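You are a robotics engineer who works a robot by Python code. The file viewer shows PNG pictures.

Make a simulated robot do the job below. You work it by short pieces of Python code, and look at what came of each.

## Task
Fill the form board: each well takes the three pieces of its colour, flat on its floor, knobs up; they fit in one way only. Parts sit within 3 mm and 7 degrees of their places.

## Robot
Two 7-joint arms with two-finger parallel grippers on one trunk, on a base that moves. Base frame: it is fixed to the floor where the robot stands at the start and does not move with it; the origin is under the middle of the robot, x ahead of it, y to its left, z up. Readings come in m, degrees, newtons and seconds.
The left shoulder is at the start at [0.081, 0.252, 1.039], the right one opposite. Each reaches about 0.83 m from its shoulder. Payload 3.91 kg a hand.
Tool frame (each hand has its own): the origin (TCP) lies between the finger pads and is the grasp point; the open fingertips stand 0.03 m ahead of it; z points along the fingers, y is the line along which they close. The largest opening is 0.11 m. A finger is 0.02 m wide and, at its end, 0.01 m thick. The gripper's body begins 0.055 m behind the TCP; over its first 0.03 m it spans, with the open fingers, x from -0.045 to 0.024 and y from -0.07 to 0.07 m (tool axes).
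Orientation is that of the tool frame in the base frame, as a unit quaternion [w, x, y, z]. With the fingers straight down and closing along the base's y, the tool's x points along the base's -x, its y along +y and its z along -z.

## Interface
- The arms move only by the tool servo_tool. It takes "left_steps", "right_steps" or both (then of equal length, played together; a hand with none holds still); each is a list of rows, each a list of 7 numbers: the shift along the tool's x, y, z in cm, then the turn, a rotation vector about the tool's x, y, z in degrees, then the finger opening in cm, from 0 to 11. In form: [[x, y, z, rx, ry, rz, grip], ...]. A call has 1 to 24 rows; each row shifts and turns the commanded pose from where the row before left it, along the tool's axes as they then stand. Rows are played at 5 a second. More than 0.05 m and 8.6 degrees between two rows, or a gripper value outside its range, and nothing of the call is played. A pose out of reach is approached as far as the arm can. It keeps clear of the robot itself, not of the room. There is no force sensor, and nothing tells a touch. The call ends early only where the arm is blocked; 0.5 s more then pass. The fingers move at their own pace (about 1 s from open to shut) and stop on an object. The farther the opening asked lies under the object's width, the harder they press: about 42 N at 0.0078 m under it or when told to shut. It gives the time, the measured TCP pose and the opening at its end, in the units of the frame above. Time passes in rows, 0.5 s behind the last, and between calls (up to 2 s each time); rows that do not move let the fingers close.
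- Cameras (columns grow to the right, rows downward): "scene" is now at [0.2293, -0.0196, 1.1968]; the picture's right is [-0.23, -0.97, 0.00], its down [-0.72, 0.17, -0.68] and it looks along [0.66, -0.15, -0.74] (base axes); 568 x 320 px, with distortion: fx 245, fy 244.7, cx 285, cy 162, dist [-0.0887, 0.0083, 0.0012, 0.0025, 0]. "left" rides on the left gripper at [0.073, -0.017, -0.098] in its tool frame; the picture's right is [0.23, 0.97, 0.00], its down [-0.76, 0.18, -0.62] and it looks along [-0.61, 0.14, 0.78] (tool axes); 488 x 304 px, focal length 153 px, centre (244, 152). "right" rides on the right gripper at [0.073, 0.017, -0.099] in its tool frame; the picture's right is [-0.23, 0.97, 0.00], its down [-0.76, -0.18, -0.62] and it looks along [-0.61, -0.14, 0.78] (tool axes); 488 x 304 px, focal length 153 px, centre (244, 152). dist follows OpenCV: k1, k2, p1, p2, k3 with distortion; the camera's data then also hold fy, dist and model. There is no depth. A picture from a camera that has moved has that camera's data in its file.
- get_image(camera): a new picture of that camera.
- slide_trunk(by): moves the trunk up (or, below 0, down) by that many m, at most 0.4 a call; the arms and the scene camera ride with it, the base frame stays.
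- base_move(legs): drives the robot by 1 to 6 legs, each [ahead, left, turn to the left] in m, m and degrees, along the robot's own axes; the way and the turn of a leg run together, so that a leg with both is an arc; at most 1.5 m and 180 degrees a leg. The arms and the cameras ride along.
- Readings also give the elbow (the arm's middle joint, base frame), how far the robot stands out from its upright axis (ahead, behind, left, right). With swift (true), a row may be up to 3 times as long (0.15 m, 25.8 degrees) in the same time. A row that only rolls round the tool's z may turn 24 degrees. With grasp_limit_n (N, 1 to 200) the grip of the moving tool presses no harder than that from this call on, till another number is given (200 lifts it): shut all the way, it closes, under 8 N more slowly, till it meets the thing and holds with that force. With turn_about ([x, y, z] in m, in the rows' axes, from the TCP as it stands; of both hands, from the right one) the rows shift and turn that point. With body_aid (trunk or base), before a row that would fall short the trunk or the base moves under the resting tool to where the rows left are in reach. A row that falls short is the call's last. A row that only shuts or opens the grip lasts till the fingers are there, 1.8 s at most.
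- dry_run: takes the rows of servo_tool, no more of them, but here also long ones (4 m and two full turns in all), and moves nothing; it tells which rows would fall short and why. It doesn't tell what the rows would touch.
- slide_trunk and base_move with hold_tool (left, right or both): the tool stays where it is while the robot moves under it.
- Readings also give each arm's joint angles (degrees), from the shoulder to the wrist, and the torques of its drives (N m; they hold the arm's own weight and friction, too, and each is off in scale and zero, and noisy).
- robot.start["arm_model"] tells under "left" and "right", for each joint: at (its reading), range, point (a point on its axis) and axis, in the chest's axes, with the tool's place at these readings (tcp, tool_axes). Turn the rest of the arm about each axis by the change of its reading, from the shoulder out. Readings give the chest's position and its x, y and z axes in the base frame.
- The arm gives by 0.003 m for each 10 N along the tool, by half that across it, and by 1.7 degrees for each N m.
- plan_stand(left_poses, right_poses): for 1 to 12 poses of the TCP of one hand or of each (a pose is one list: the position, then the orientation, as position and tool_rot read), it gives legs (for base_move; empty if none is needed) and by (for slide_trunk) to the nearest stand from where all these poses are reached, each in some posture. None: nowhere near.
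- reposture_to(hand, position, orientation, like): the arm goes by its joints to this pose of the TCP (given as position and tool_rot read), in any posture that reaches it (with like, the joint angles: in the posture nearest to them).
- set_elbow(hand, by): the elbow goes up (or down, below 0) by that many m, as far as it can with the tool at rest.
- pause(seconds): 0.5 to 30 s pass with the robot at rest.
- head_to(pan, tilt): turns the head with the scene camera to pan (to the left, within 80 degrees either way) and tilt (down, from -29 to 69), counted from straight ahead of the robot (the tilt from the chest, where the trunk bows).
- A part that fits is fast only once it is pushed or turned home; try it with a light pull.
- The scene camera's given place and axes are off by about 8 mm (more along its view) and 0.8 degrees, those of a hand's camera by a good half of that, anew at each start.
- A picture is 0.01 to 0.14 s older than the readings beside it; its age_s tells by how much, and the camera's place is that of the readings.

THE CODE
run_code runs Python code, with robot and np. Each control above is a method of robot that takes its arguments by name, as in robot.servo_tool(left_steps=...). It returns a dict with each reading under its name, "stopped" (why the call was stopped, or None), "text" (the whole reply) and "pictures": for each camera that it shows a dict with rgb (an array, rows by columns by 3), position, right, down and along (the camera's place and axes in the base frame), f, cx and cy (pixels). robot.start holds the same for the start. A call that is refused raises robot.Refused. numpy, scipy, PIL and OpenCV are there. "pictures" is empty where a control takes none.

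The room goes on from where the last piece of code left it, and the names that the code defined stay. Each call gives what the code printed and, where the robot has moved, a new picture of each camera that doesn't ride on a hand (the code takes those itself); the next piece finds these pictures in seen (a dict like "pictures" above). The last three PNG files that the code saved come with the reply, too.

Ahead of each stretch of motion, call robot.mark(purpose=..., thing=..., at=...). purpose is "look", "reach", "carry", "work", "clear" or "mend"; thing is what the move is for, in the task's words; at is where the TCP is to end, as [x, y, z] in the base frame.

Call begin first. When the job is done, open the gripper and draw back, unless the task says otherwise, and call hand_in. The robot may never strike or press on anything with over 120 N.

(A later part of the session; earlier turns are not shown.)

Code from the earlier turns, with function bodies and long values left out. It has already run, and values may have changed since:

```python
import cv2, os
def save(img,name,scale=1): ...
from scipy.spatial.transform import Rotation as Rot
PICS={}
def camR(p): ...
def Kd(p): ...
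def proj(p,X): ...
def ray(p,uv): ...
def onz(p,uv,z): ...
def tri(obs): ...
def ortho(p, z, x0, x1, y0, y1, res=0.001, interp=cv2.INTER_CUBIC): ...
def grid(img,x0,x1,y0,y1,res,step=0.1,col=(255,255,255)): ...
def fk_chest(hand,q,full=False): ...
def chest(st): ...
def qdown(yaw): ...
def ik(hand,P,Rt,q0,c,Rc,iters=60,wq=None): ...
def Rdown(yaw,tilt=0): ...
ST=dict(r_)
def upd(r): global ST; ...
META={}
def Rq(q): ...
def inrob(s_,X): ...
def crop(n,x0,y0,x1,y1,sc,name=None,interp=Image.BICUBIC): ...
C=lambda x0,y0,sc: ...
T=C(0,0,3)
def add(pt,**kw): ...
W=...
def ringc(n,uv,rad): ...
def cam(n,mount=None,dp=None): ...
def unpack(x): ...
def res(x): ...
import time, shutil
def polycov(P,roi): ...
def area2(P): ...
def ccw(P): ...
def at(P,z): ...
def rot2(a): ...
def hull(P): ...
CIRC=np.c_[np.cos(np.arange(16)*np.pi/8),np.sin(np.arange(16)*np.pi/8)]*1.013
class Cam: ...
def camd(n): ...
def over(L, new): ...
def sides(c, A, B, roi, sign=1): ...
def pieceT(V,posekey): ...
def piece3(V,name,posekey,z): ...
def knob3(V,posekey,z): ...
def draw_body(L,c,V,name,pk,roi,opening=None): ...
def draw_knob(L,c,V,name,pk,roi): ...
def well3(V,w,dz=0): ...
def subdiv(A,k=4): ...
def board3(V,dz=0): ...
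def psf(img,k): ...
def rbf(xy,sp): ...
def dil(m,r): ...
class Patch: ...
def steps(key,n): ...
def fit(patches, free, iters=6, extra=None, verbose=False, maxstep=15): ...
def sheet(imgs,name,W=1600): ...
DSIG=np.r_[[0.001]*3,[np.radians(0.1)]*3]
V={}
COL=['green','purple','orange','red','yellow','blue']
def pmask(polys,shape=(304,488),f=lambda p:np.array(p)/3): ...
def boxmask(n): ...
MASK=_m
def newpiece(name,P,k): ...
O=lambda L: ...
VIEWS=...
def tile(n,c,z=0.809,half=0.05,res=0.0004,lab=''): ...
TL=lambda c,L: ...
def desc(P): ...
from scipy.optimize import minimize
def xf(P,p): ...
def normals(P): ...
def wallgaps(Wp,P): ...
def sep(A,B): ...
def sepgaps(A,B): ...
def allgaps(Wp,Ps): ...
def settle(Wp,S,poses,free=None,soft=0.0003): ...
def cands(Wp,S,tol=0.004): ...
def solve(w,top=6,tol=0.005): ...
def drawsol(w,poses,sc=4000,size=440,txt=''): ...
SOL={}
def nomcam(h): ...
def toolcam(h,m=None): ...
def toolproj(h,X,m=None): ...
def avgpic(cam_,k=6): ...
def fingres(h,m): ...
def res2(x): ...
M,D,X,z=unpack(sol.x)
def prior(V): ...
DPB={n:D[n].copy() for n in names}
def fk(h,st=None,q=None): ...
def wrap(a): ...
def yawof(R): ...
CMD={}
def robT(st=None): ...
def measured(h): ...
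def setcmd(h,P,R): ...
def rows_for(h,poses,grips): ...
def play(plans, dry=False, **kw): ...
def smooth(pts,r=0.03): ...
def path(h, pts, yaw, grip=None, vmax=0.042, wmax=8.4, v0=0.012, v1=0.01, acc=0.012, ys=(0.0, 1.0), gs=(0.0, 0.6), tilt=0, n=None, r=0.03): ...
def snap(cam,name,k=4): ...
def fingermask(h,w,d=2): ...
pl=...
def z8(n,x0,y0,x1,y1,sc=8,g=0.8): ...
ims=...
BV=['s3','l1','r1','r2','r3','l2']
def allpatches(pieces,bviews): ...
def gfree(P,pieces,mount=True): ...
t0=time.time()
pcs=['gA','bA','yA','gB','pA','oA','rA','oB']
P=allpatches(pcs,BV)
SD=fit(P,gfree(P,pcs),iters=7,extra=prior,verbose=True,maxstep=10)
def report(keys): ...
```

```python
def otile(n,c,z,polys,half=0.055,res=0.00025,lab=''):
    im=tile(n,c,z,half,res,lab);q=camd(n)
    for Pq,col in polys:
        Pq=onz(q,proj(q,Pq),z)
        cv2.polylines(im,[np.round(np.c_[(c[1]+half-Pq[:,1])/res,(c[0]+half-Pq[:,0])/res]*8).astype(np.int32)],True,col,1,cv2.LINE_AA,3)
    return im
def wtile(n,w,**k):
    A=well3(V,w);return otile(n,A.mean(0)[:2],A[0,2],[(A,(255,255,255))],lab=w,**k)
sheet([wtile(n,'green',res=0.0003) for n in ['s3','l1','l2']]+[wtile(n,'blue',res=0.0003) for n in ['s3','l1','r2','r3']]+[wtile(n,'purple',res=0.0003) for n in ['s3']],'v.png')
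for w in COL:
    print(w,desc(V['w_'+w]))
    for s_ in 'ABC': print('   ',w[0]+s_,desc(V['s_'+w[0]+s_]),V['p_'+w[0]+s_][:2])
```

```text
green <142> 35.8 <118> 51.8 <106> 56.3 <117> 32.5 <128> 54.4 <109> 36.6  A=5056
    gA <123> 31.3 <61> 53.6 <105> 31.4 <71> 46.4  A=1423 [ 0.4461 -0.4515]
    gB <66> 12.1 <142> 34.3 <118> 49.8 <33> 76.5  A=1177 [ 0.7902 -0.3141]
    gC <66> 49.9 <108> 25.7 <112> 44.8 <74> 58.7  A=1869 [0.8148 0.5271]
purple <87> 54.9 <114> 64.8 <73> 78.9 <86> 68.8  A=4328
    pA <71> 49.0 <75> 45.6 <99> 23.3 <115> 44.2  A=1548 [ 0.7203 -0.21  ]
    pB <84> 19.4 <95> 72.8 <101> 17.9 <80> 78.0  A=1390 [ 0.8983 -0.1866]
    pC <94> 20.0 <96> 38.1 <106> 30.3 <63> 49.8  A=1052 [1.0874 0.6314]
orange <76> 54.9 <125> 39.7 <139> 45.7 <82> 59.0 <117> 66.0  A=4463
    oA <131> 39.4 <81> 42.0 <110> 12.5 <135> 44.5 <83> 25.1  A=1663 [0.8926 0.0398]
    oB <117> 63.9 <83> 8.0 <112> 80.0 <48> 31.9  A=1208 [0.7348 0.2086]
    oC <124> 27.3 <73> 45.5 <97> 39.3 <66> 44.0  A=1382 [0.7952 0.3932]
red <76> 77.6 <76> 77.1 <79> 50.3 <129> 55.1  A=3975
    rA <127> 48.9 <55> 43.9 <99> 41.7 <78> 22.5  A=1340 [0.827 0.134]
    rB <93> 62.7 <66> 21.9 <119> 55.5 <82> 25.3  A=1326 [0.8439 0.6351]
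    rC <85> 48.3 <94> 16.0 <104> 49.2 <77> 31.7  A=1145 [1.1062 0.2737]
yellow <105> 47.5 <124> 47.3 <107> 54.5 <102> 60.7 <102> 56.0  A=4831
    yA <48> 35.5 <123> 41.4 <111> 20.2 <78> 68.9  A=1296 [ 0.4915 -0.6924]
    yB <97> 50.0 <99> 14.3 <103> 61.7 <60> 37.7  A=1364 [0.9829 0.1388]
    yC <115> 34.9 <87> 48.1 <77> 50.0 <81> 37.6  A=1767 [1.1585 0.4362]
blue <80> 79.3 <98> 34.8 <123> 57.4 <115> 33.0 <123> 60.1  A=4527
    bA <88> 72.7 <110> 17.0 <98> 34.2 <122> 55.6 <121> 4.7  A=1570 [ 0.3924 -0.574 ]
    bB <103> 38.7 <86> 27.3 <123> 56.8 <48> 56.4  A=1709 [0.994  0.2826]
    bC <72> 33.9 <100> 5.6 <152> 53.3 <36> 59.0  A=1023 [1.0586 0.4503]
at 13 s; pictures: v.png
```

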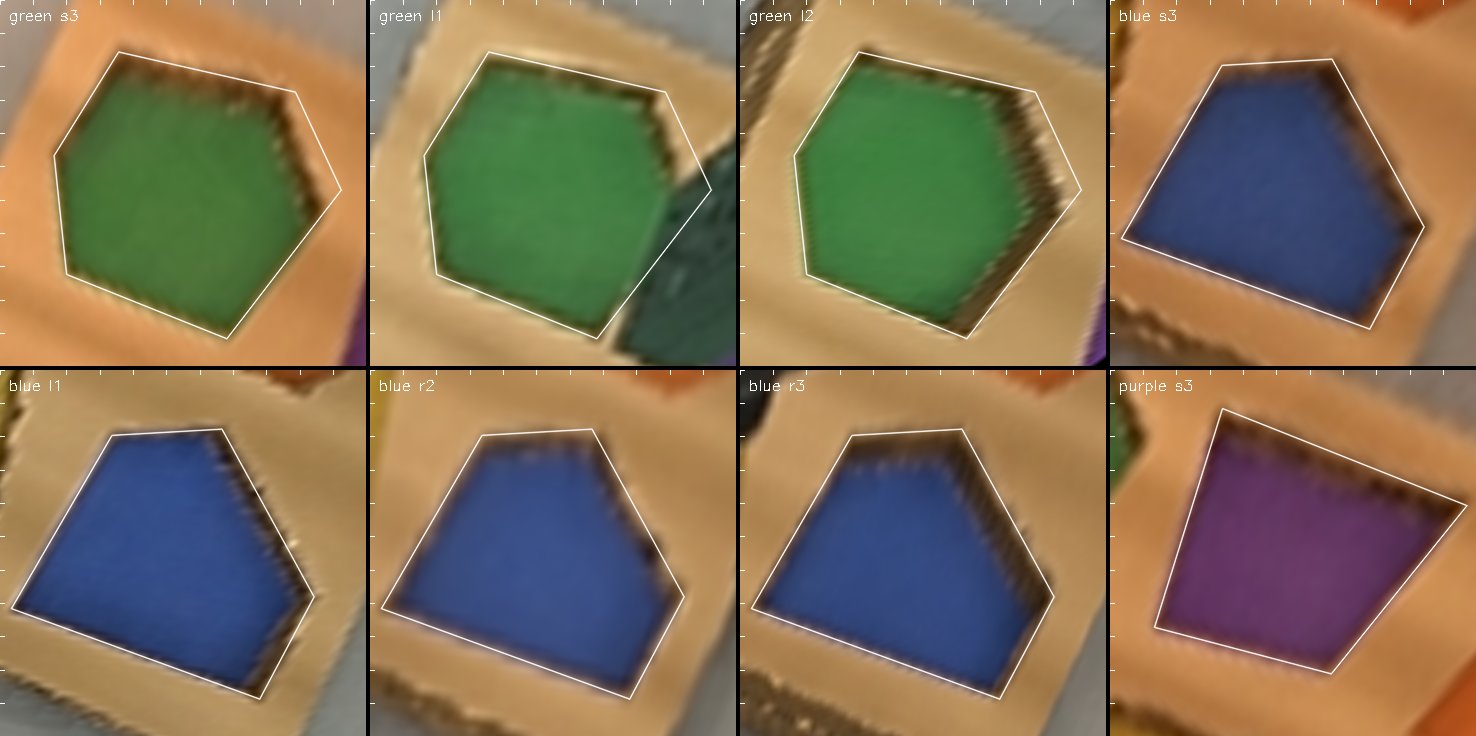

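```python
LIB=open('lib.py').read()
LIB=LIB.replace("B=[np.ones((len(xy),1))];rg=[1e-3]","B=[np.ones((len(xy),1))];rg=[1e-3]\n            if key[0]=='wall':\n                wd=L[('bg',)][sel]>0.95\n                if wd.sum()>5: rg=[0.5*np.sum(cv**2)+3];mus[len(reg)]=0.36*np.median(s.y[wd],0)")
LIB=LIB.replace("@YC.T;colc=[]","@YC.T;colc=[];mus={}")
LIB=LIB.replace("s.wp=np.ones(len(xy))\n","s.wp=np.ones(len(xy));mu=np.zeros((len(reg),3))\n        for i_,m_ in mus.items(): mu[i_]=m_*reg[i_]\n")
LIB=LIB.replace("for A,y in zip(s.A,(s.y[:,:1],s.y[:,1:])):","for A,y,m_ in zip(s.A,(s.y[:,:1],s.y[:,1:]),(mu[:,:1],mu[:,1:])):").replace("c_=Hi@(Aw.T@y);","c_=Hi@(Aw.T@y+m_);")
LIB=LIB.replace("MASK={}\n","MASK=globals().get('MASK',{})\n")
open('lib.py','w').write(LIB);exec(LIB)
for w in COL: V['w_'+w]=ccw([X[('B',w,i)][:2] for i in range(len(W[w]))]).ravel()
P=[Patch(n,'well',w) for n in BV for w in COL]
fr={'w_'+w:(None,0.003) for w in COL};fit(P,fr,iters=6,maxstep=8)
P=allpatches(pcs,BV);SD=fit(P,gfree(P,pcs),iters=4,extra=prior,verbose=True,maxstep=10)
report(['zt','bd','br','pk','m_left','m_right','m_scene','p_gA'])
for w in COL: print(w,desc(V['w_'+w]))
sheet([wtile(n,w,res=0.0004) for w in COL for n in ['s3','l1','r2' if w not in('green',) else 'l2']],'v.png',W=1700)
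```

```text
0 15266.6 7.89
1 15083.3 6.61
2 15069.2 5.78
3 15048.3 5.87
zt [0.799] [0.0002]
bd [0.0175 0.006 ] [0.0001 0.0001]
br [ 0.6503 -0.5257 -0.4387  0.2043  0.2992] [0.0001 0.0001 0.0004 0.0001 0.0001]
pk [0.0101 0.0154 0.0057] [0.     0.0001 0.    ]
m_left [ 0.92  4.29 -8.23 -0.1   0.29 -0.15] [0.2  0.21 0.29 0.04 0.03 0.02]
m_right [ 3.63 -0.71 -0.58  0.01  0.36  0.03] [0.21 0.25 0.29 0.04 0.04 0.04]
m_scene [ 5.65  4.13 20.61 -0.04 -0.54  0.27] [0.39 0.37 0.47 0.02 0.03 0.04]
p_gA [ 0.446  -0.4513  0.      0.      0.      0.    ] [0.0002 0.0002 0.     0.     0.     0.    ]
green <142> 35.9 <118> 51.6 <106> 48.0 <122> 39.5 <124> 48.7 <109> 36.5  A=4821
purple <87> 54.5 <114> 64.5 <73> 78.5 <85> 68.7  A=4295
orange <76> 54.7 <125> 39.5 <139> 45.3 <82> 58.8 <117> 65.8  A=4423
red <76> 77.4 <76> 76.8 <79> 50.2 <129> 54.8  A=3949
yellow <105> 47.3 <124> 42.8 <110> 55.7 <99> 58.7 <102> 55.8  A=4627
blue <80> 78.9 <98> 34.9 <123> 56.8 <116> 33.0 <123> 59.9  A=4496
at 13 s; pictures: v.png
```

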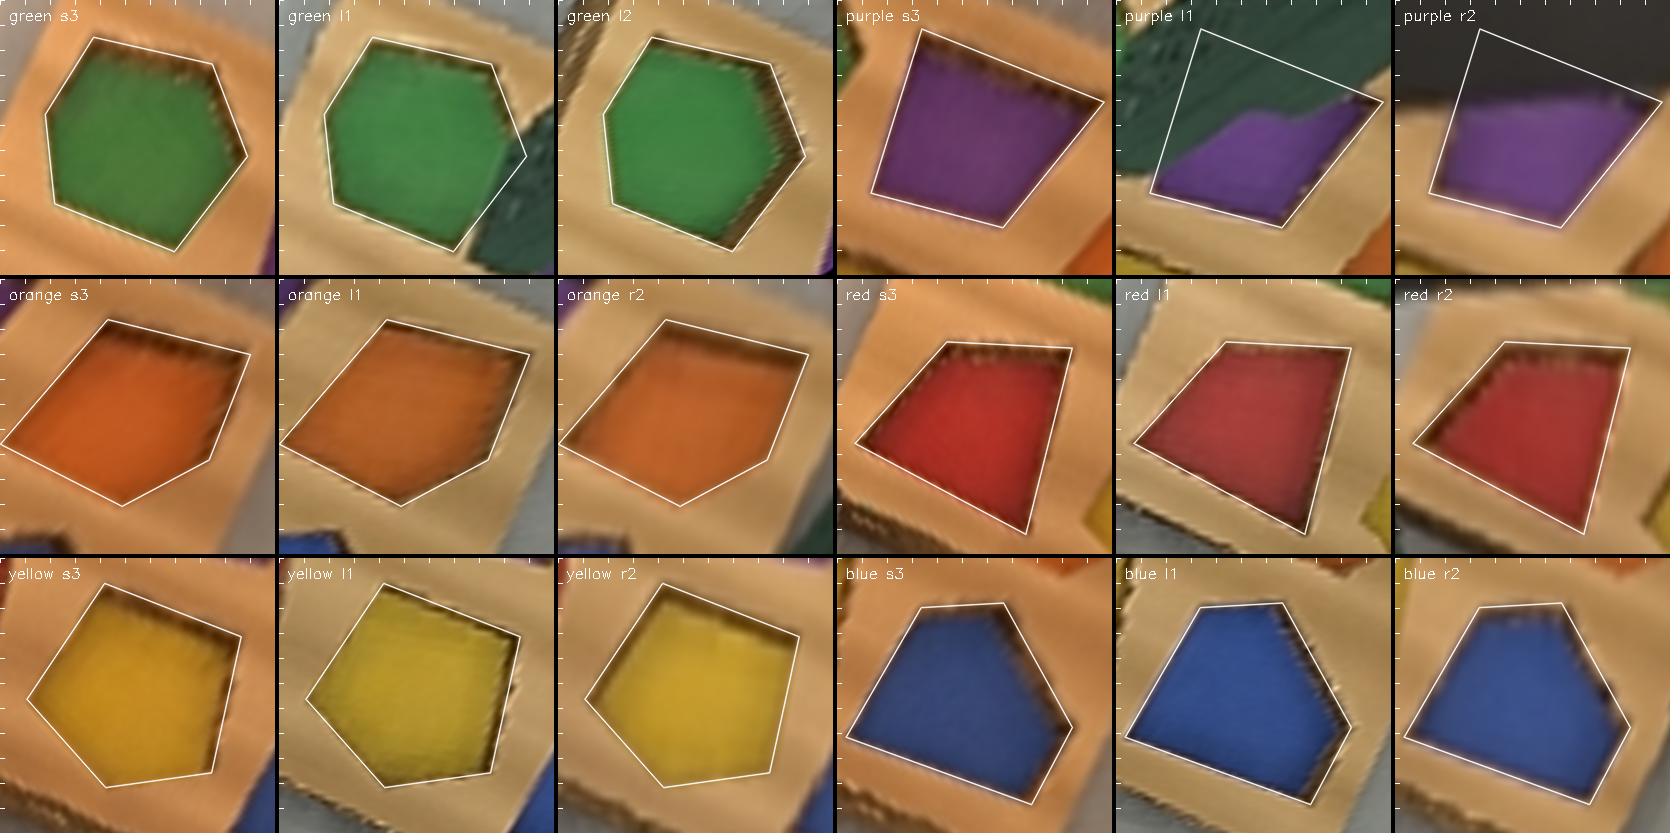

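```python
def tool_from(n):
    h=META[n]['cam'];c=Cam(n,V);t,R=toolcam(h);Rt=c.R@R.T;return c.pos-Rt@t,Rt
for n in ['r2','r3','l2']:
    P_,R_=tool_from(n);cm=META[n]['cmd'][META[n]['cam']];print(n,P_,(P_-cm[0])*1e3,Rot.from_matrix(R_@cm[1].T).as_rotvec(degrees=True))
def fitshape(nm,views=None,sig=0.002,iters=8,margin=3,dfree=0.0):
    PP=[Patch(n,'piece',items=[(nm,'p_'+nm)],margin=margin) for n in (views or VIEWS[nm])]
    fit(PP,{'s_'+nm:(None,sig),'p_'+nm:(None,[sig,sig,0,0,0,0])},iters=iters,maxstep=10);return PP
out=[]
for nm in ['pB','yB','bB','bC','yC','rC']: out+=[p.view(4) for p in fitshape(nm) if p.ok]
sheet(out,'a.png')
ims=[]
for w in COL:
    rs=solve(w,top=8);SOL[w]=rs[0][0];print(w,[round(float(r[1])*1e3,2) for r in rs],np.degrees(rs[0][0][:,2]).round())
    ims.append(drawsol(w,SOL[w],txt='%.2f'%(rs[0][1]*1e3)))
sheet(ims,'v.png',W=1400)
```

```text
r2 [ 0.4303 -0.5011  1.0192] [ 0.3046 -1.0737 -0.7692] [ 0.061  -0.1655 -0.133 ]
r3 [ 0.4471 -0.4529  0.8843] [ 0.5239 -1.2311 -0.677 ] [-0.298  -0.1825  0.1969]
l2 [ 0.7536 -0.0755  1.0104] [-1.4449 -0.5265  0.3807] [ 0.0137 -0.0251 -0.0682]
green [-0.4, -0.4, -0.4, -1.1, -1.1, -1.1, -2.34, -3.95] [106.  -4.  91.]
purple [-0.78, -1.84, -2.64, -2.92, -2.98, -3.23, -3.41, -3.73] [-214.  205.  263.]
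orange [-0.37, -0.37, -0.37, -2.54, -2.77, -2.84, -3.21, -3.54] [-116.  171.  -13.]
red [-0.99, -0.99, -2.16, -2.16, -2.21, -2.63, -3.11, -5.25] [ -55.  -19. -190.]
yellow [-2.12, -2.41, -2.41, -3.19, -3.4, -3.47, -3.59, -3.8] [32.  9. -9.]
blue [0.25, 0.25, -1.63, -3.06, -3.3, -3.96, -4.26, -4.46] [-93.  10. -16.]
at 13 s; pictures: a.png, v.png
```

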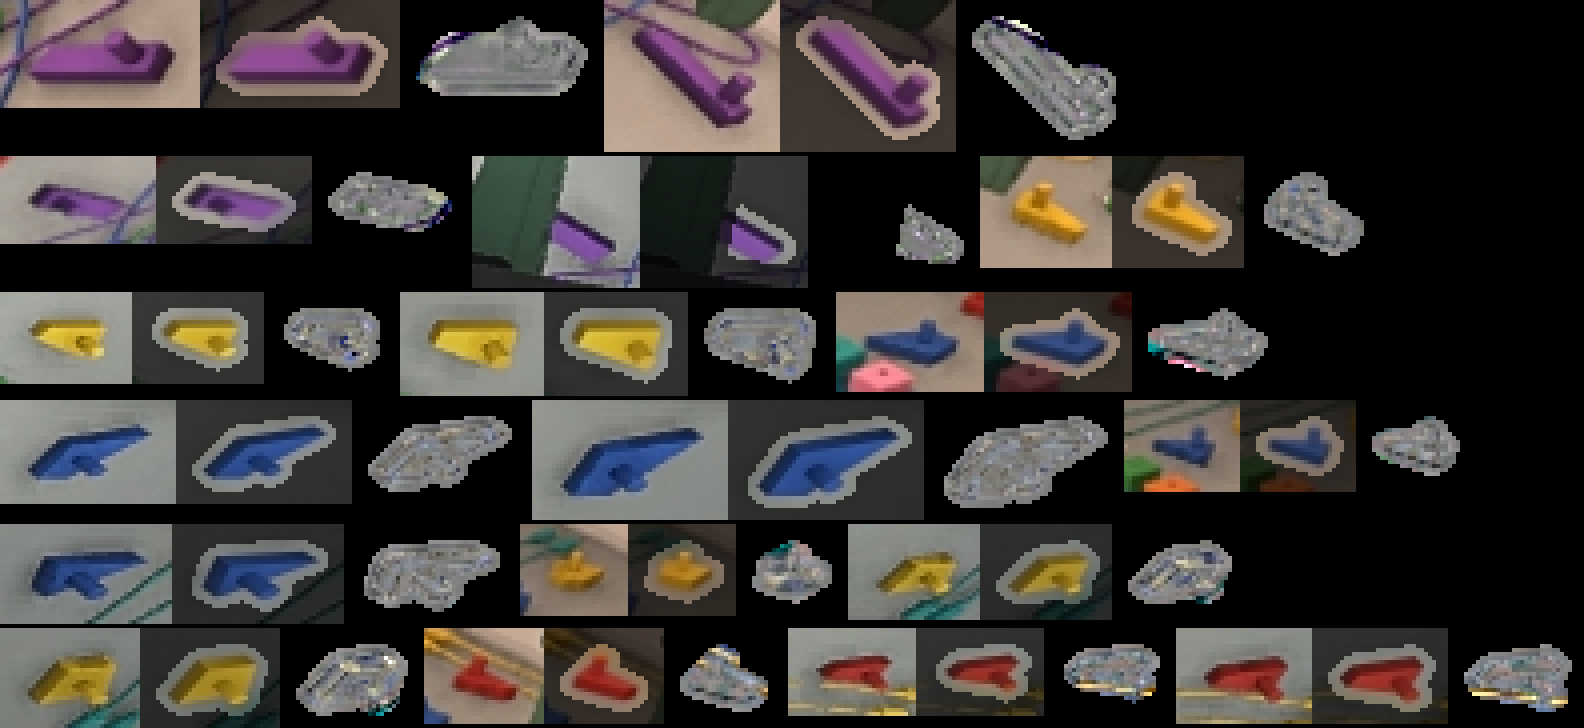

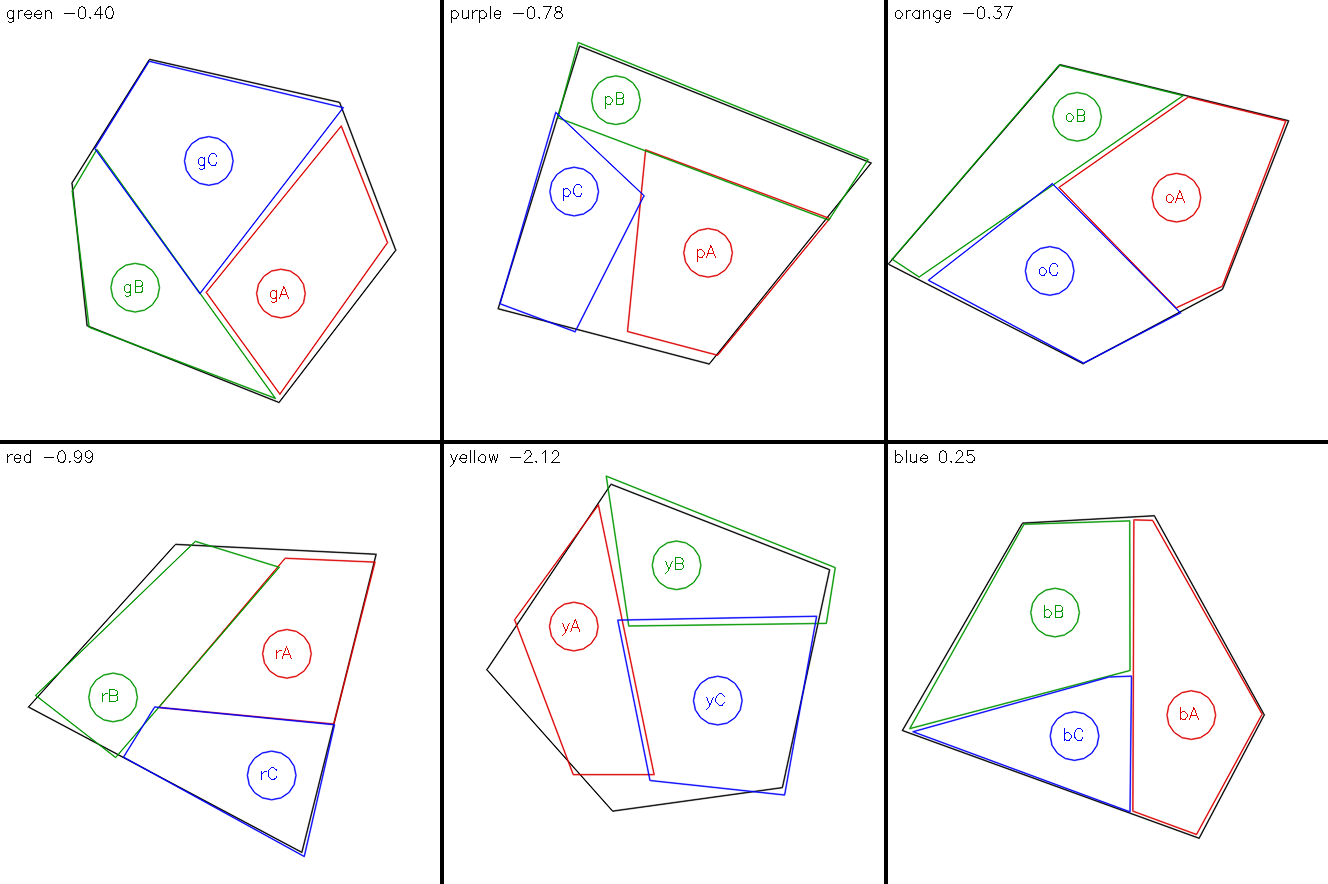

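```python
GZ=0.0425   # TCP above the piece's underside when gripped
def rebase(n,wz=1.0):
    h=META[n]['cam'];P_,R_=tool_from(n);Pc,Rc=CMD[h]
    dy=wrap(yawof(R_)-yawof(Rc));Pn=P_.copy();Pn[2]=Pc[2]+wz*(P_[2]-Pc[2])
    print('rebase',h,((P_-Pc)*1e3).round(2),'rot',Rot.from_matrix(R_@Rc.T).as_rotvec(degrees=True).round(2))
    setcmd(h,Pn,Rot.from_euler('z',dy,degrees=True).as_matrix()@Rc)
def descend_plan(h,nm,opening=2.6,dx=0.0):
    P0,R0=CMD[h];T_=np.r_[V['p_'+nm][:2],V['zt'][0]+GZ]+R0[:,0]*dx;d=T_-P0;n=max(3,int(np.ceil(-d[2]/0.013)))
    f=np.arange(1,n+1)/n;fz=1-(1-f)**1.6;fx=np.minimum(1,f*n/2)
    poses=[(P0+d*[a,a,b],R0) for a,b in zip(fx,fz)];poses+=[poses[-1]]*2
    return poses,[opening]*(n+1)+[0.0]
rebase('r3')
robot.mark(purpose="reach",thing="green piece",at=[0.446,-0.4513,0.8415])
play({'right':descend_plan('right','gA')},grasp_limit_n=20)
snap('right','r4');save(z8('r4',170,60,320,190,8),'a.png')
```

```text
rebase right [ 0.52 -1.23 -0.68] rot [-0.3  -0.18  0.2 ]
right at [ 0.4462 -0.4497  0.8417] err mm [0.2 1.6 0.2] deg [-0.14  0.09 -0.18] w 0.011 q [125.  43. -93. 136.  89. -88.  47.]
at 16 s; pictures: scene, a.png
```

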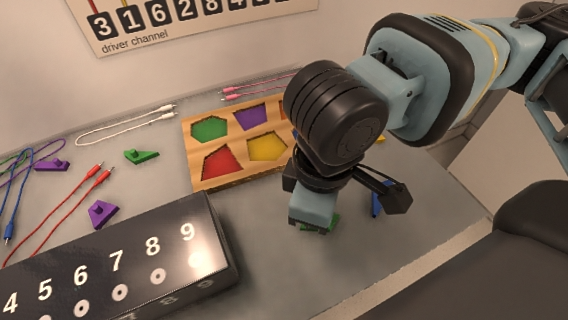

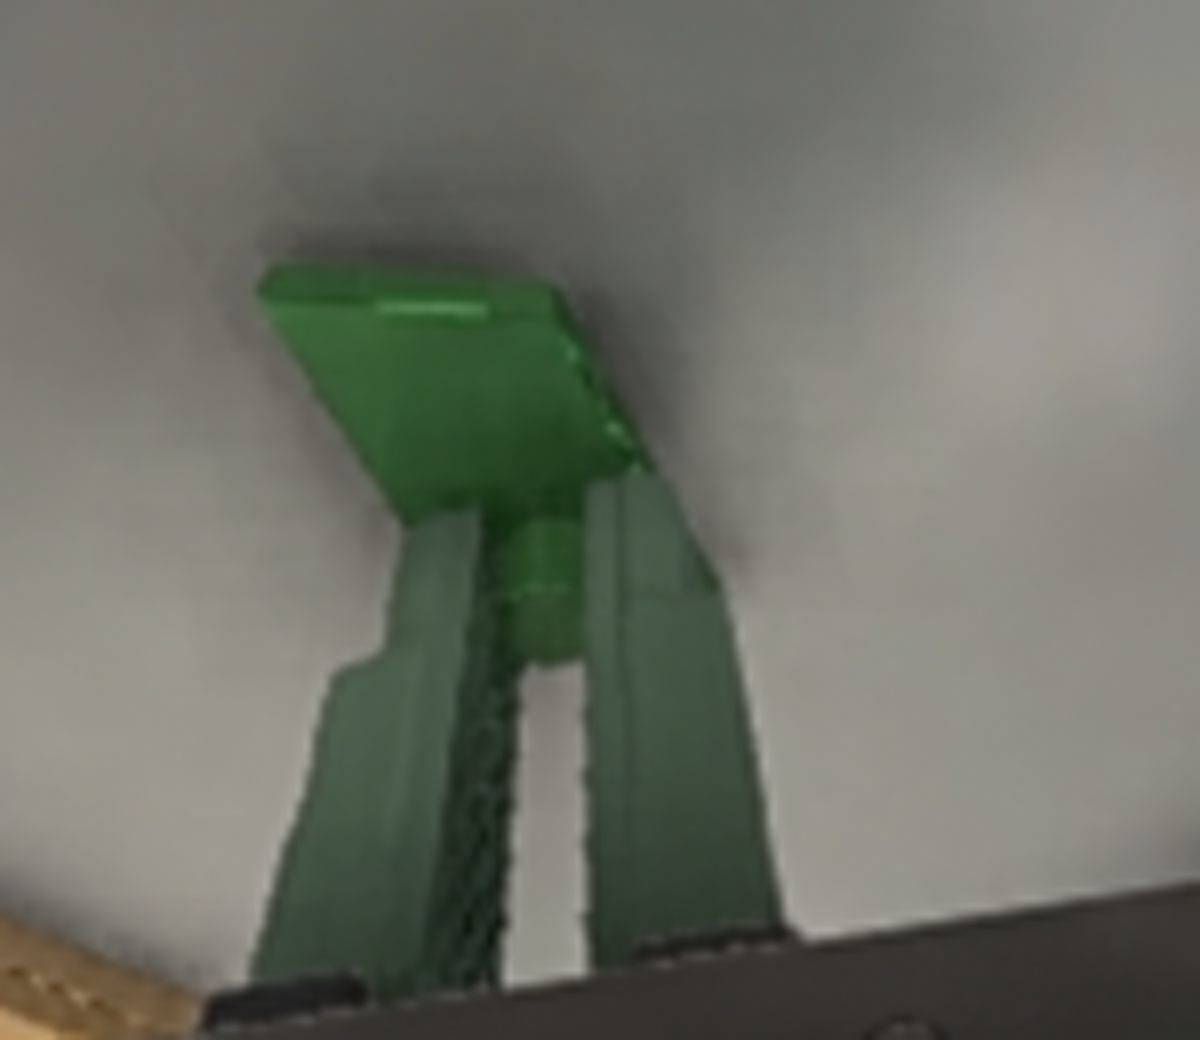

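```python
LIB=open('lib.py').read()
LIB=LIB.replace("def camd(n):","""class HeldCam(Cam):
    def __init__(s,n,V):
        Cam.__init__(s,n,V);h=META[n]['cam'];t,R=toolcam(h,V['m_'+h]);D=np.diag([-1.,1,-1])
        s.pos=np.array([0,0,V['zt'][0]+GZ])+D@t;s.R=D@R
def camd(n):""")
LIB=LIB.replace("""        for a,b in s.items+([s.held] if s.held else []): P+=[piece3(V,a,b,0),piece3(V,a,b,V['pk'][0]),knob3(V,b,V['pk'][0]+V['pk'][1])]
        return c(np.concatenate(P))""","""        f=lambda a,b:np.concatenate([piece3(V,a,b,0),piece3(V,a,b,V['pk'][0]),knob3(V,b,V['pk'][0]+V['pk'][1])])
        P=[c(q) for q in P+[f(a,b) for a,b in s.items]]
        if s.held: P.append(HeldCam(s.n,V)(f(*s.held)))
        return np.concatenate(P)""")
LIB=LIB.replace("            draw_body(L,c,V,*s.held,roi);draw_knob(L,c,V,*s.held,roi)","            hc=HeldCam(s.n,V);draw_body(L,hc,V,*s.held,roi);draw_knob(L,hc,V,*s.held,roi)")
LIB=LIB.replace("if s.kind!='piece' else np.linalg.norm(c.pos-pieceT(V,(s.items+[s.held])[0][1])[1])/c.K[0,0]","if s.kind!='piece' else (np.linalg.norm(c.pos-pieceT(V,s.items[0][1])[1]) if s.items else 0.155)/c.K[0,0]")
open('lib.py','w').write(LIB);exec(LIB)
LIB4=r'''
D0=np.diag([-1.,1,-1])
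def held_world(nm,P,R):
    Rp,tp=pieceT(V,'p_h'+nm);M=R@D0;return M@Rp,P+M@(tp-[0,0,V['zt'][0]+GZ])
def init_held(nm,P,R):
    Rp,tp=pieceT(V,'p_'+nm);M=R@D0;t=M.T@(tp-P)+[0,0,GZ];Rr=M.T@Rp
    V['p_h'+nm]=np.array([t[0],0,t[2],np.arctan2(Rr[1,0],Rr[0,0]),0,0])
def heldmask(n,nm,d=3):
    hc=HeldCam(n,V);o=hc(np.r_[piece3(V,nm,'p_h'+nm,0),piece3(V,nm,'p_h'+nm,V['pk'][0]),knob3(V,'p_h'+nm,V['pk'][0]+V['pk'][1])])
    m=np.zeros((304,488),np.uint8);cv2.fillConvexPoly(m,np.round(hull(o)*8).astype(np.int32),1,8,3);return dil(m,d)
def gapmask(n):
    # the dark slot between the shut fingers
    h=META[n]['cam'];X=np.array([[x,y,z] for x in(-0.01,0.01) for y in(-0.008,0.008) for z in(0.029,-0.06)])
    m=np.zeros((304,488),np.uint8);cv2.fillConvexPoly(m,np.round(hull(toolproj(h,X))*8).astype(np.int32),1,8,3);return m>0
def pose6(p): return np.r_[p[:3]*1e3,np.degrees(p[3:])].round(2)
'''
open('lib4.py','w').write(LIB4);exec(LIB4)
MASK['r4']|=boxmask('r4')|gapmask('r4')
P=[p for p in allpatches([],['r4'])]+[Patch('r4','piece',items=[(nm,'p_'+nm)]) for nm in ['bA','yA']]
SD=fit(P,{'d_r4':(DPB['r4'],DSIG*0.75)},iters=10,maxstep=10);report(['d_r4'])
P_,R_=tool_from('r4');print(P_,(P_-CMD['right'][0])*1e3,Rot.from_matrix(R_@CMD['right'][1].T).as_rotvec(degrees=True))
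init_held('gA',P_,R_);print(pose6(V['p_hgA']))
H=[Patch('r4','piece',held=('gA','p_hgA'))]
SD=fit(H,{'p_hgA':(None,[.003,.003,0,.1,0,0])},iters=10,maxstep=10);print(pose6(V['p_hgA']),pose6(SD['p_hgA']),H[0].cost)
keep=V['p_hgA'].copy()
SD=fit(H,{'p_hgA':(None,[.003,.003,0.003,.1,0,0])},iters=10,maxstep=10);print(pose6(V['p_hgA']),pose6(SD['p_hgA']),H[0].cost)
V['p_hgA']=keep;H[0].setup(V)
sheet([H[0].view(8)]+[p.view(3) for p in P if p.ok and p.kind!='board'],'v.png',W=1700)
```

```text
d_r4 [-0.02 -0.71 -0.06 -0.1  -0.1  -0.04] [0.06 0.1  0.07 0.02 0.02 0.01]
[ 0.4455 -0.4513  0.8412] [-0.5202 -0.0223 -0.3874] [-0.3032 -0.1471 -0.0153]
[  0.48   0.     0.39 -24.18   0.     0.  ]
[ -0.12   0.08   0.39 -23.13   0.     0.  ] [0.17 0.17 0.   0.37 0.   0.  ] 30209.658937412878
[ -0.25   0.21   0.86 -23.16   0.     0.  ] [0.3  0.29 1.06 0.41 0.   0.  ] 30317.07128571986
at 16 s; pictures: v.png
```

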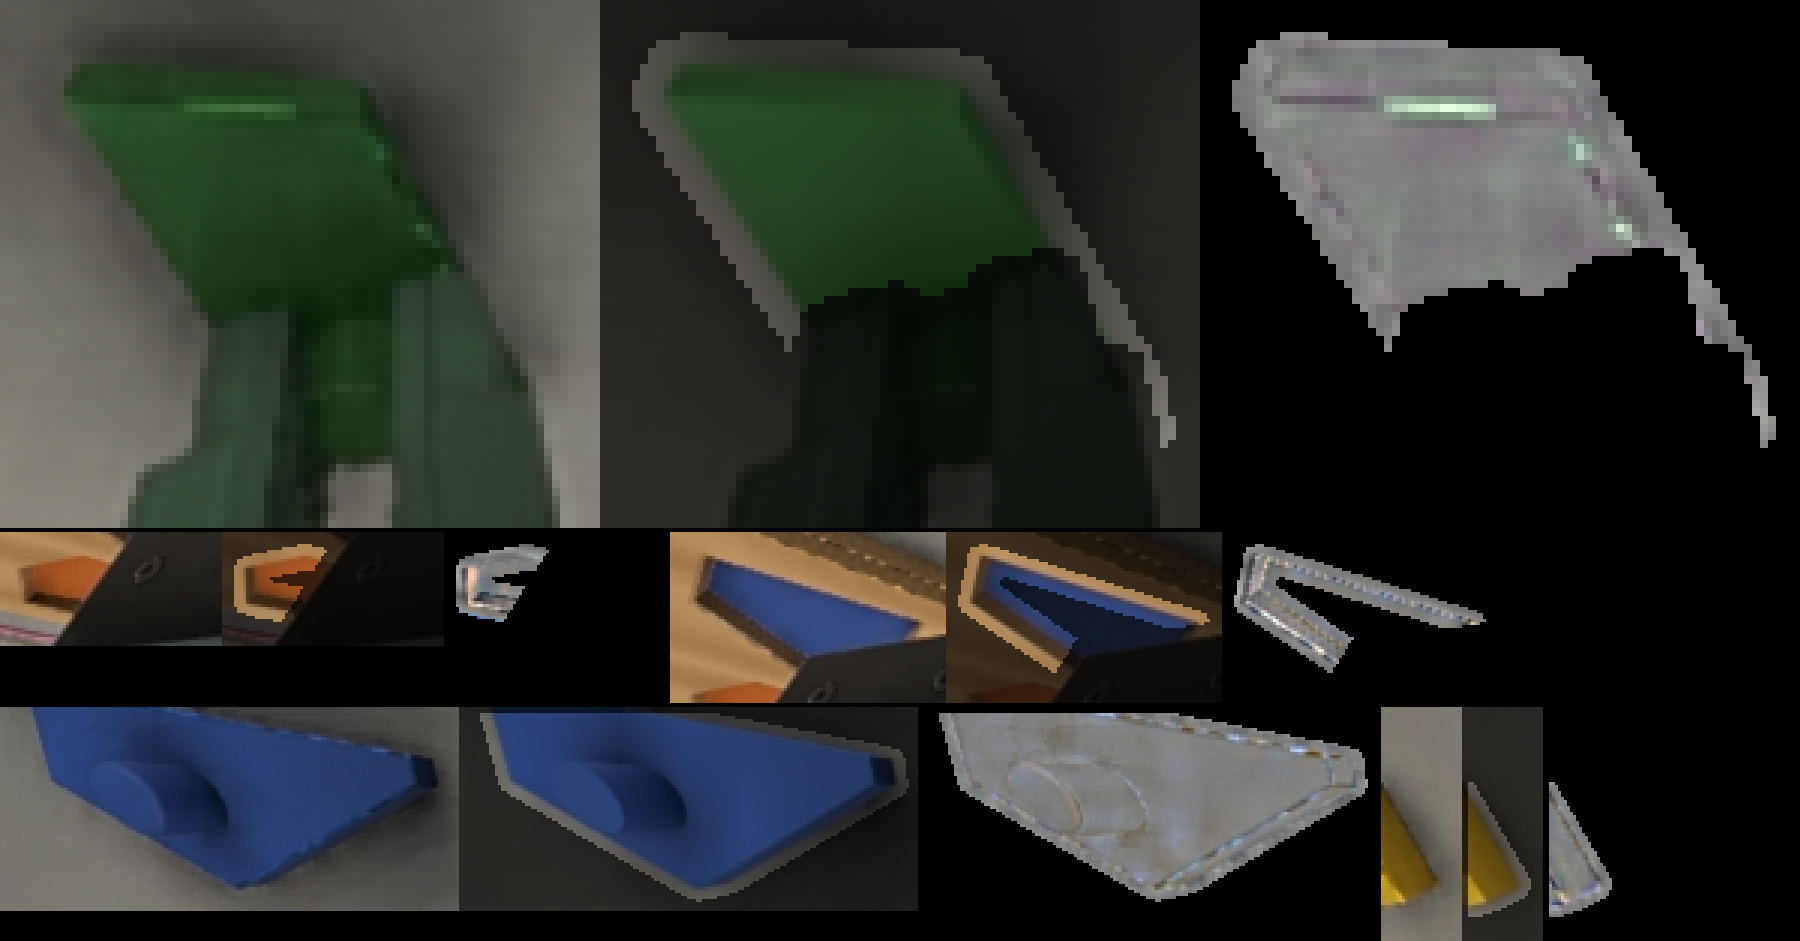

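```python
LIB5=r'''
from scipy.optimize import linprog
WELL={w[0]:w for w in COL};PLACED={w:[] for w in COL}
def shp(nm): return V['s_'+nm].reshape(-1,2)
def wpoly(w): return V['w_'+w].reshape(-1,2)
def placed_poly(nm): p=V['p_w'+nm];return xf(shp(nm),p[[0,1,3]])
def wall_edges(nm,pose,tol=0.0035):
    Wp=wpoly(WELL[nm[0]]);P=xf(shp(nm),pose);G=wallgaps(Wp,P);n,_=normals(P);nw,_=normals(Wp);out=[]
    for i in range(len(P)):
        j=(i+1)%len(P)
        for k in range(len(Wp)):
            if max(G[i,k],G[j,k])<tol and n[i]@nw[k]>0.95: out.append((i,j,k,np.linalg.norm(P[j]-P[i])))
    return out
def gaps_of(nm,pose,others):
    P=xf(shp(nm),pose);return np.concatenate([wallgaps(wpoly(WELL[nm[0]]),P).ravel()]+[sepgaps(P,placed_poly(o)) for o in others])
def cut_edges(nm,pose,others,tol=0.004):
    P=xf(shp(nm),pose);n,_=normals(P);out=[]
    for o in others:
        Q=placed_poly(o);nq,dq=normals(Q)
        for i in range(len(P)):
            j=(i+1)%len(P)
            for k in range(len(Q)):
                if n[i]@nq[k]<-0.97 and max(abs(P[i]@nq[k]-dq[k]),abs(P[j]@nq[k]-dq[k]))<tol:
                    t=np.array([-nq[k,1],nq[k,0]]);a=sorted([P[i]@t,P[j]@t]);b=sorted([Q[k]@t,Q[(k+1)%len(Q)]@t]);Lc=min(a[1],b[1])-max(a[0],b[0])
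                    if Lc>0.005: out.append((i,j,nq[k],dq[k],Lc))
    return out
def snug(nm,pose,others=(),g0=0.0001):
    # as close to its walls (and the pieces already there) as it goes: most room for the rest
    Wp=wpoly(WELL[nm[0]]);pose=np.array(pose,float);E=wall_edges(nm,pose);Ec=cut_edges(nm,pose,others);sc=np.array([1e-3,1e-3,0.03])
    def f(x):
        P=xf(shp(nm),pose+x*sc);G=wallgaps(Wp,P)
        return (sum(L*(G[i,k]+G[j,k])/2 for i,j,k,L in E)+sum(L*((P[i]+P[j])/2@n-d) for i,j,n,d,L in Ec))*1e3/0.05+0.05*x@x
    r=minimize(f,np.zeros(3),method='SLSQP',constraints=dict(type='ineq',fun=lambda x:(gaps_of(nm,pose+x*sc,others)-g0)*1e3),bounds=[(-3,3),(-3,3),(-2,2)])
    return pose+r.x*sc
def freer(nm,pose,others=(),want=0.0018,rmax=0.004):
    # shift that gives the most air all round, for going in
    best=(-1,None)
    for rr in np.arange(0,rmax+1e-6,0.0005):
        for a in np.arange(0,360,10 if rr else 360):
            d=rr*np.array([np.cos(np.radians(a)),np.sin(np.radians(a)),0]);g=min(want,gaps_of(nm,pose+d,others).min())-0.02*rr
            if g>best[0]: best=(g,d)
    return best[1][:2],best[0]
def zfloor(): return V['zt'][0]+V['bd'][0]-V['bd'][1]
def tcp_for(nm,pose,zb):
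    hp=V['p_h'+nm];yaw=pose[2]-hp[3];return np.r_[pose[:2]-rot2(yaw)@hp[:2],zb+GZ-hp[2]],np.degrees(yaw)
def drawwell(w,extra=(),sc=7000,size=720,txt=''):
    Wp=wpoly(w);c=(Wp.max(0)+Wp.min(0))/2;im=np.full((size,size,3),255,np.uint8)
    f=lambda P:np.round((np.c_[-(P[:,1]-c[1]),-(P[:,0]-c[0])]*sc+size/2)*8).astype(np.int32)
    cv2.polylines(im,[f(Wp)],True,(0,0,0),1,cv2.LINE_AA,3)
    for nm,p,col in [(o,V['p_w'+o][[0,1,3]],(0,0,255)) for o in PLACED[w]]+list(extra):
        cv2.polylines(im,[f(xf(shp(nm),p)),f(CIRC*0.006+p[:2])],True,col,1,cv2.LINE_AA,3);q=f(p[None,:2])[0]//8;cv2.putText(im,nm,(int(q[0])-12,int(q[1])+5),0,0.55,col,1)
    cv2.putText(im,w+' '+txt,(5,18),0,0.55,(0,0,0),1);return im
HOV=0.0145  # underside above the well's floor at the last look
'''
open('lib5.py','w').write(LIB5);exec(LIB5)
TG={}
TG['gA']=snug('gA',SOL['green'][0]);print(TG['gA'],wall_edges('gA',TG['gA']),np.sort(gaps_of('gA',TG['gA'],[]))[:6]*1e3)
off,g=freer('gA',TG['gA']);print(off,g)
rebase('r4')
Ph,yh=tcp_for('gA',TG['gA']+np.r_[off,0],zfloor()+HOV);P0=CMD['right'][0];dy=wrap(yh-yawof(CMD['right'][1]));print(Ph,yh,dy)
pl={'right':path('right',[P0+[0,0,0.062],Ph+[0,0,0.045],Ph],dy,wmax=14,ys=(0.02,0.03),r=0.025)}
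print(len(pl['right'][0]),play(pl,dry=True));print(np.array([np.r_[p,yawof(R)] for p,R in pl['right'][0]]))
save(drawwell('green',[('gA',TG['gA'],(255,0,0))]),'v.png')
```

```text
[ 0.7146 -0.4733  1.8052] [(0, 1, 3, np.float64(0.03135236308173371)), (3, 0, 2, np.float64(0.04648012805857419))] [0.1    0.1    0.1    0.6223 0.7962 7.1956]
[0.0026 0.0031] 0.00172
rebase right [-0.52 -0.02 -0.39] rot [-0.3  -0.15 -0.02]
[ 0.7172 -0.4701  0.8672] 126.5561938655831 102.37473894407105
11 every row is in reach
[[  0.4455  -0.4513   0.8592  24.1815]
 [  0.4482  -0.4515   0.8884  31.4084]
 [  0.4832  -0.4539   0.904   43.9023]
 [  0.5216  -0.4566   0.9057  57.6698]
 [  0.5577  -0.4591   0.9069  71.4372]
 [  0.5933  -0.4615   0.9081  85.2047]
 [  0.6301  -0.4641   0.9093  98.9722]
 [  0.67    -0.4668   0.9105 112.6484]
 [  0.7071  -0.4694   0.9048 123.6414]
 [  0.7172  -0.4701   0.8823 126.5562]
 [  0.7172  -0.4701   0.8672 126.5562]]
at 16 s; pictures: scene, v.png
```

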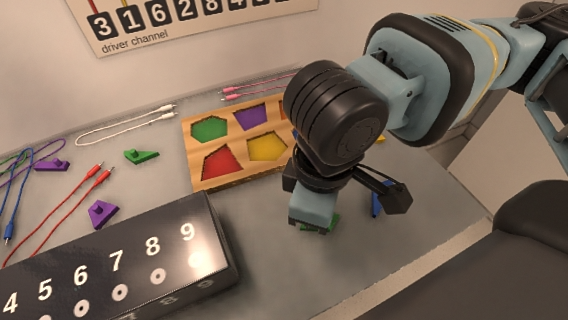

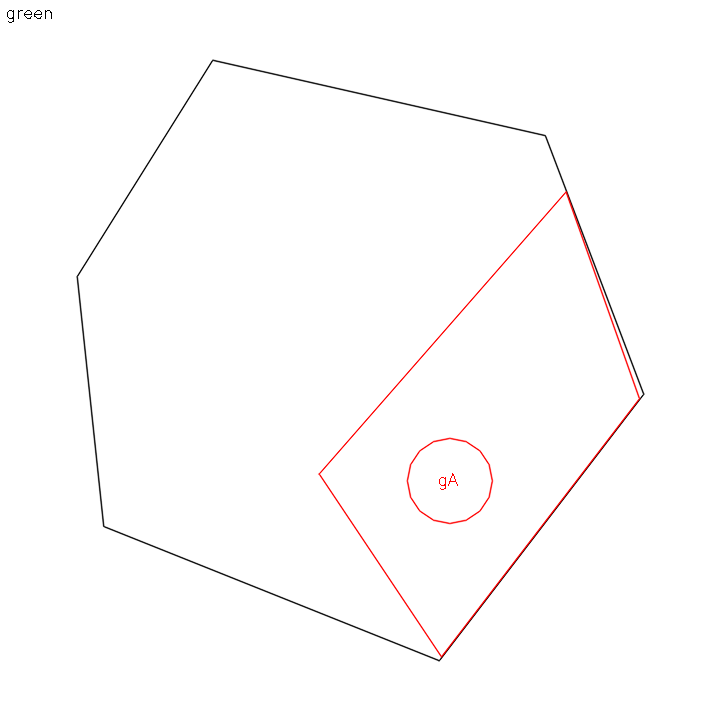

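```python
robot.mark(purpose="carry",thing="green piece",at=[float(v) for v in tcp_for('gA',TG['gA'],zfloor())[0]])
try: play(pl)
except robot.Refused as e:
    print('refused',e)
    pl={'right':path('right',[P0+[0,0,0.062],Ph+[0,0,0.045],Ph],dy,wmax=8.4,ys=(0.02,0.03),r=0.025)};play(pl)
snap('right','r5');save(PICS['r5']['rgb'],'b.png',3);save(z8('r5',150,40,350,190,7),'a.png')
```

```text
refused row 3 steps farther than a row can; nothing moved
right at [ 0.7162 -0.4691  0.8691] err mm [-1.   1.   1.9] deg [ 0.15 -0.21 -0.3 ] w 0.011 q [123.  13. -87.  67.  88. -93. -94.]
at 20 s; pictures: scene, b.png, a.png
```

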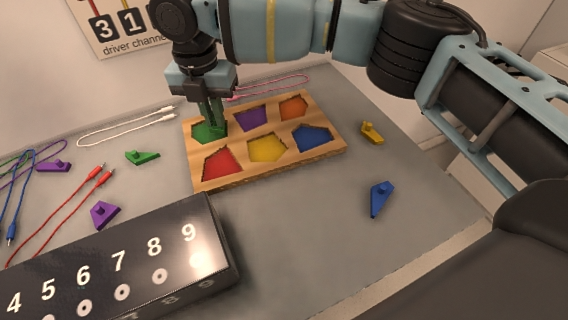

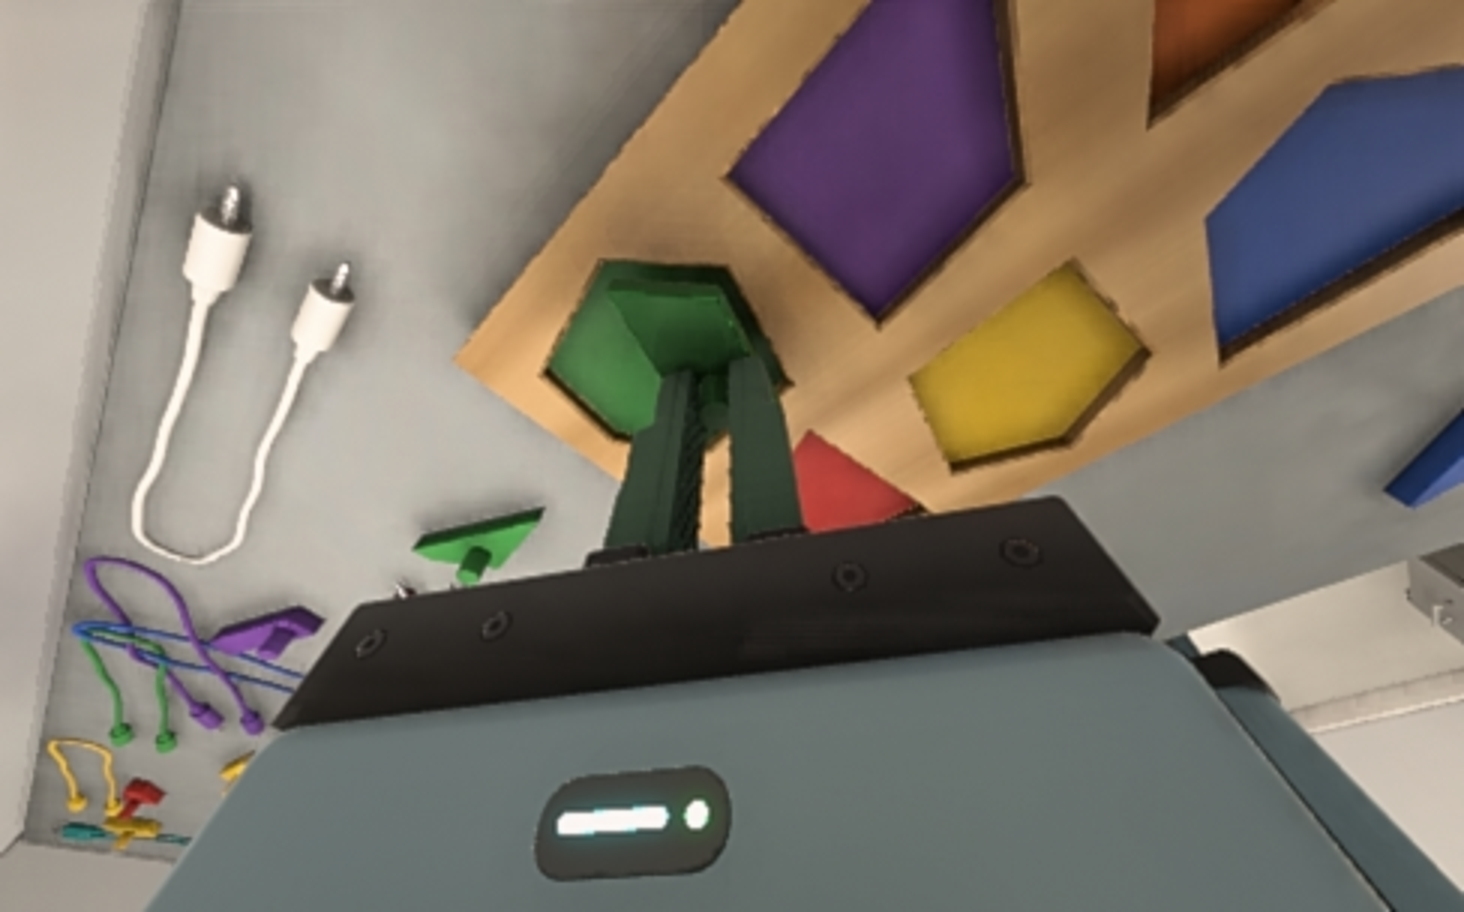

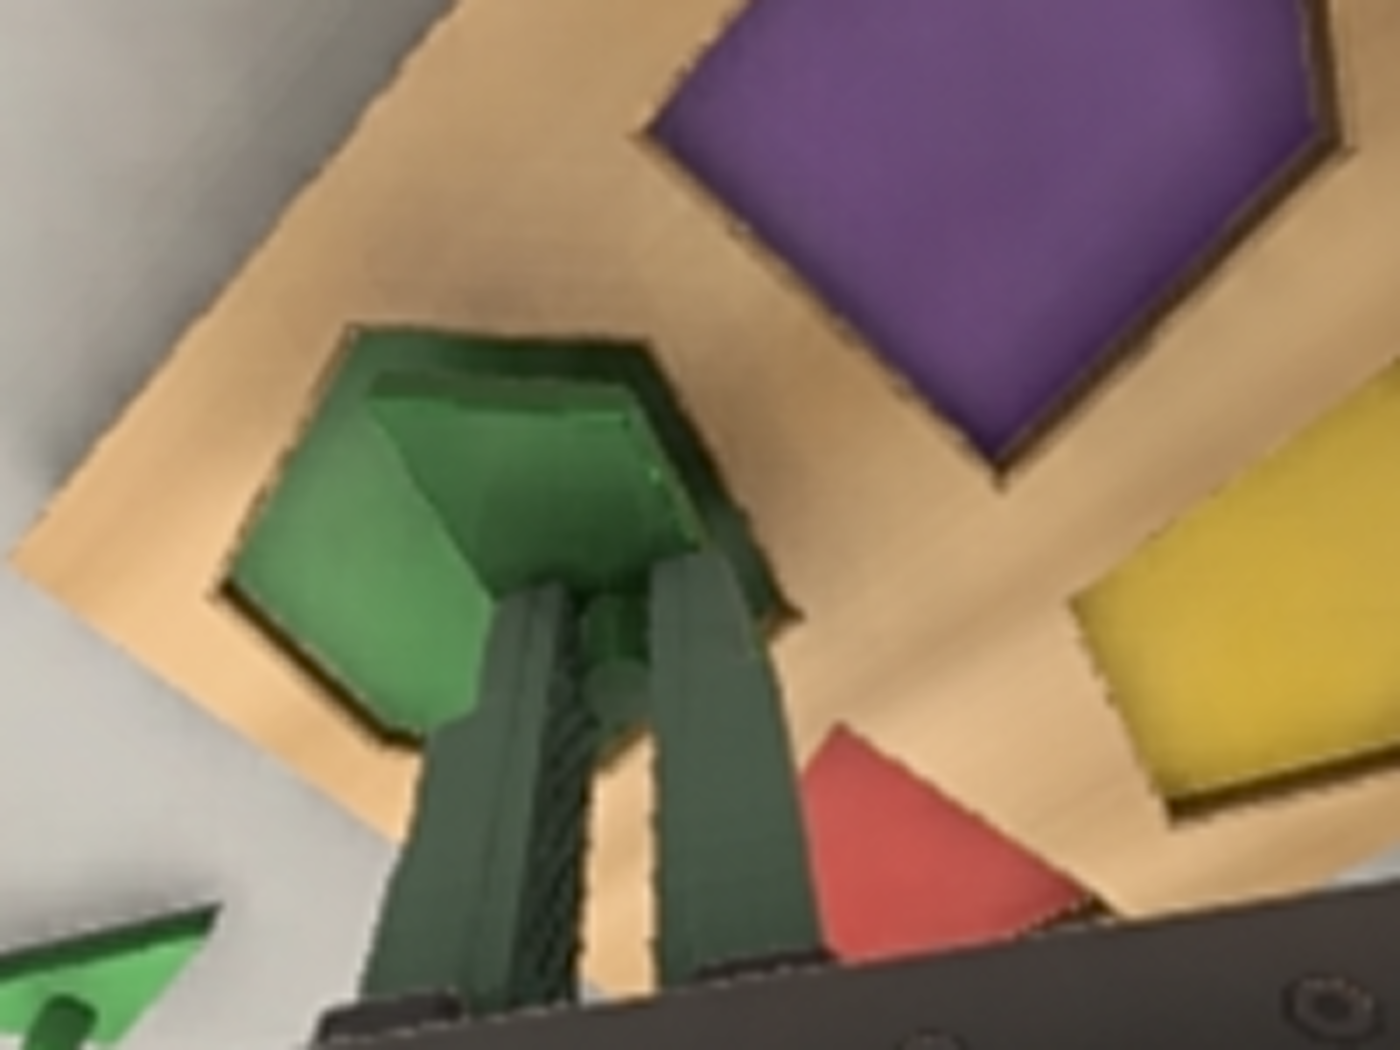

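```python
BV+=['r4','r5'];VIEWS['gA']=['s3','r1','r2','r3'];VIEWS['bA']+=['r4'];VIEWS['gB']+=['r5']
MASK['r5']|=gapmask('r5');FM={'r5':MASK['r5'].copy()};MASK['r5']|=heldmask('r5','gA')
P=allpatches([],['r5'])
SD=fit(P,{'d_r5':(DPB['r5'],DSIG)},iters=12,maxstep=10);report(['d_r5'])
pcs=['gA','bA','yA','gB','pA']
t0=time.time()
P=allpatches(pcs,BV);SD=fit(P,gfree(P,pcs),iters=4,extra=prior,verbose=True,maxstep=10);print(time.time()-t0)
report(['zt','bd','br','pk','m_right','d_r5','d_r4','d_r3','b_right'])
for w in COL: print(w,desc(V['w_'+w]))
sheet([p.view(3) for p in P if p.ok and p.n=='r5' and p.kind!='board'],'v.png',W=1700)
sheet([z8('r5',275,80,335,120,12),z8('r5',320,30,360,70,12),z8('r5',395,50,455,130,10),z8('r5',230,40,270,80,12)],'a.png')
```

```text
d_r5 [ 0.53 -2.13 -0.13  0.24  0.13 -0.25] [0.03 0.07 0.04 0.02 0.01 0.01]
0 21058.1 11.33
1 19764.0 9.49
2 19457.3 9.18
3 19425.6 10.02
32.09474325180054
zt [0.7993] [0.0002]
bd [0.0176 0.0064] [0.0001 0.    ]
br [ 0.6496 -0.5252 -0.4378  0.2031  0.299 ] [0.0001 0.0001 0.0004 0.0001 0.0001]
pk [0.0102 0.0153 0.0057] [0.0001 0.0001 0.    ]
m_right [ 3.75 -0.53 -0.91 -0.03  0.3   0.01] [0.11 0.14 0.18 0.03 0.03 0.03]
d_r5 [ 0.23 -1.29 -0.21  0.02  0.09 -0.16] [0.09 0.16 0.15 0.04 0.03 0.03]
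d_r4 [-0.03 -0.85 -0.21 -0.02 -0.07 -0.  ] [0.16 0.19 0.13 0.04 0.03 0.03]
d_r3 [-0.59 -0.24 -0.49  0.06 -0.02  0.01] [0.17 0.18 0.15 0.04 0.03 0.03]
b_right [0.5697 0.1834 1.1971] [0.0101 0.0309 0.0189]
green <142> 36.0 <118> 51.9 <106> 48.3 <122> 39.2 <124> 49.4 <109> 36.8  A=4867
purple <87> 54.1 <115> 65.4 <72> 79.2 <86> 69.1  A=4330
orange <76> 54.3 <125> 39.4 <139> 44.7 <83> 58.5 <116> 66.0  A=4389
red <76> 77.5 <76> 76.7 <79> 50.3 <129> 54.7  A=3949
yellow <104> 47.1 <125> 42.3 <110> 55.4 <99> 58.8 <102> 55.9  A=4591
blue <80> 78.8 <98> 34.6 <124> 56.7 <116> 33.4 <122> 60.1  A=4501
at 20 s; pictures: v.png, a.png
```

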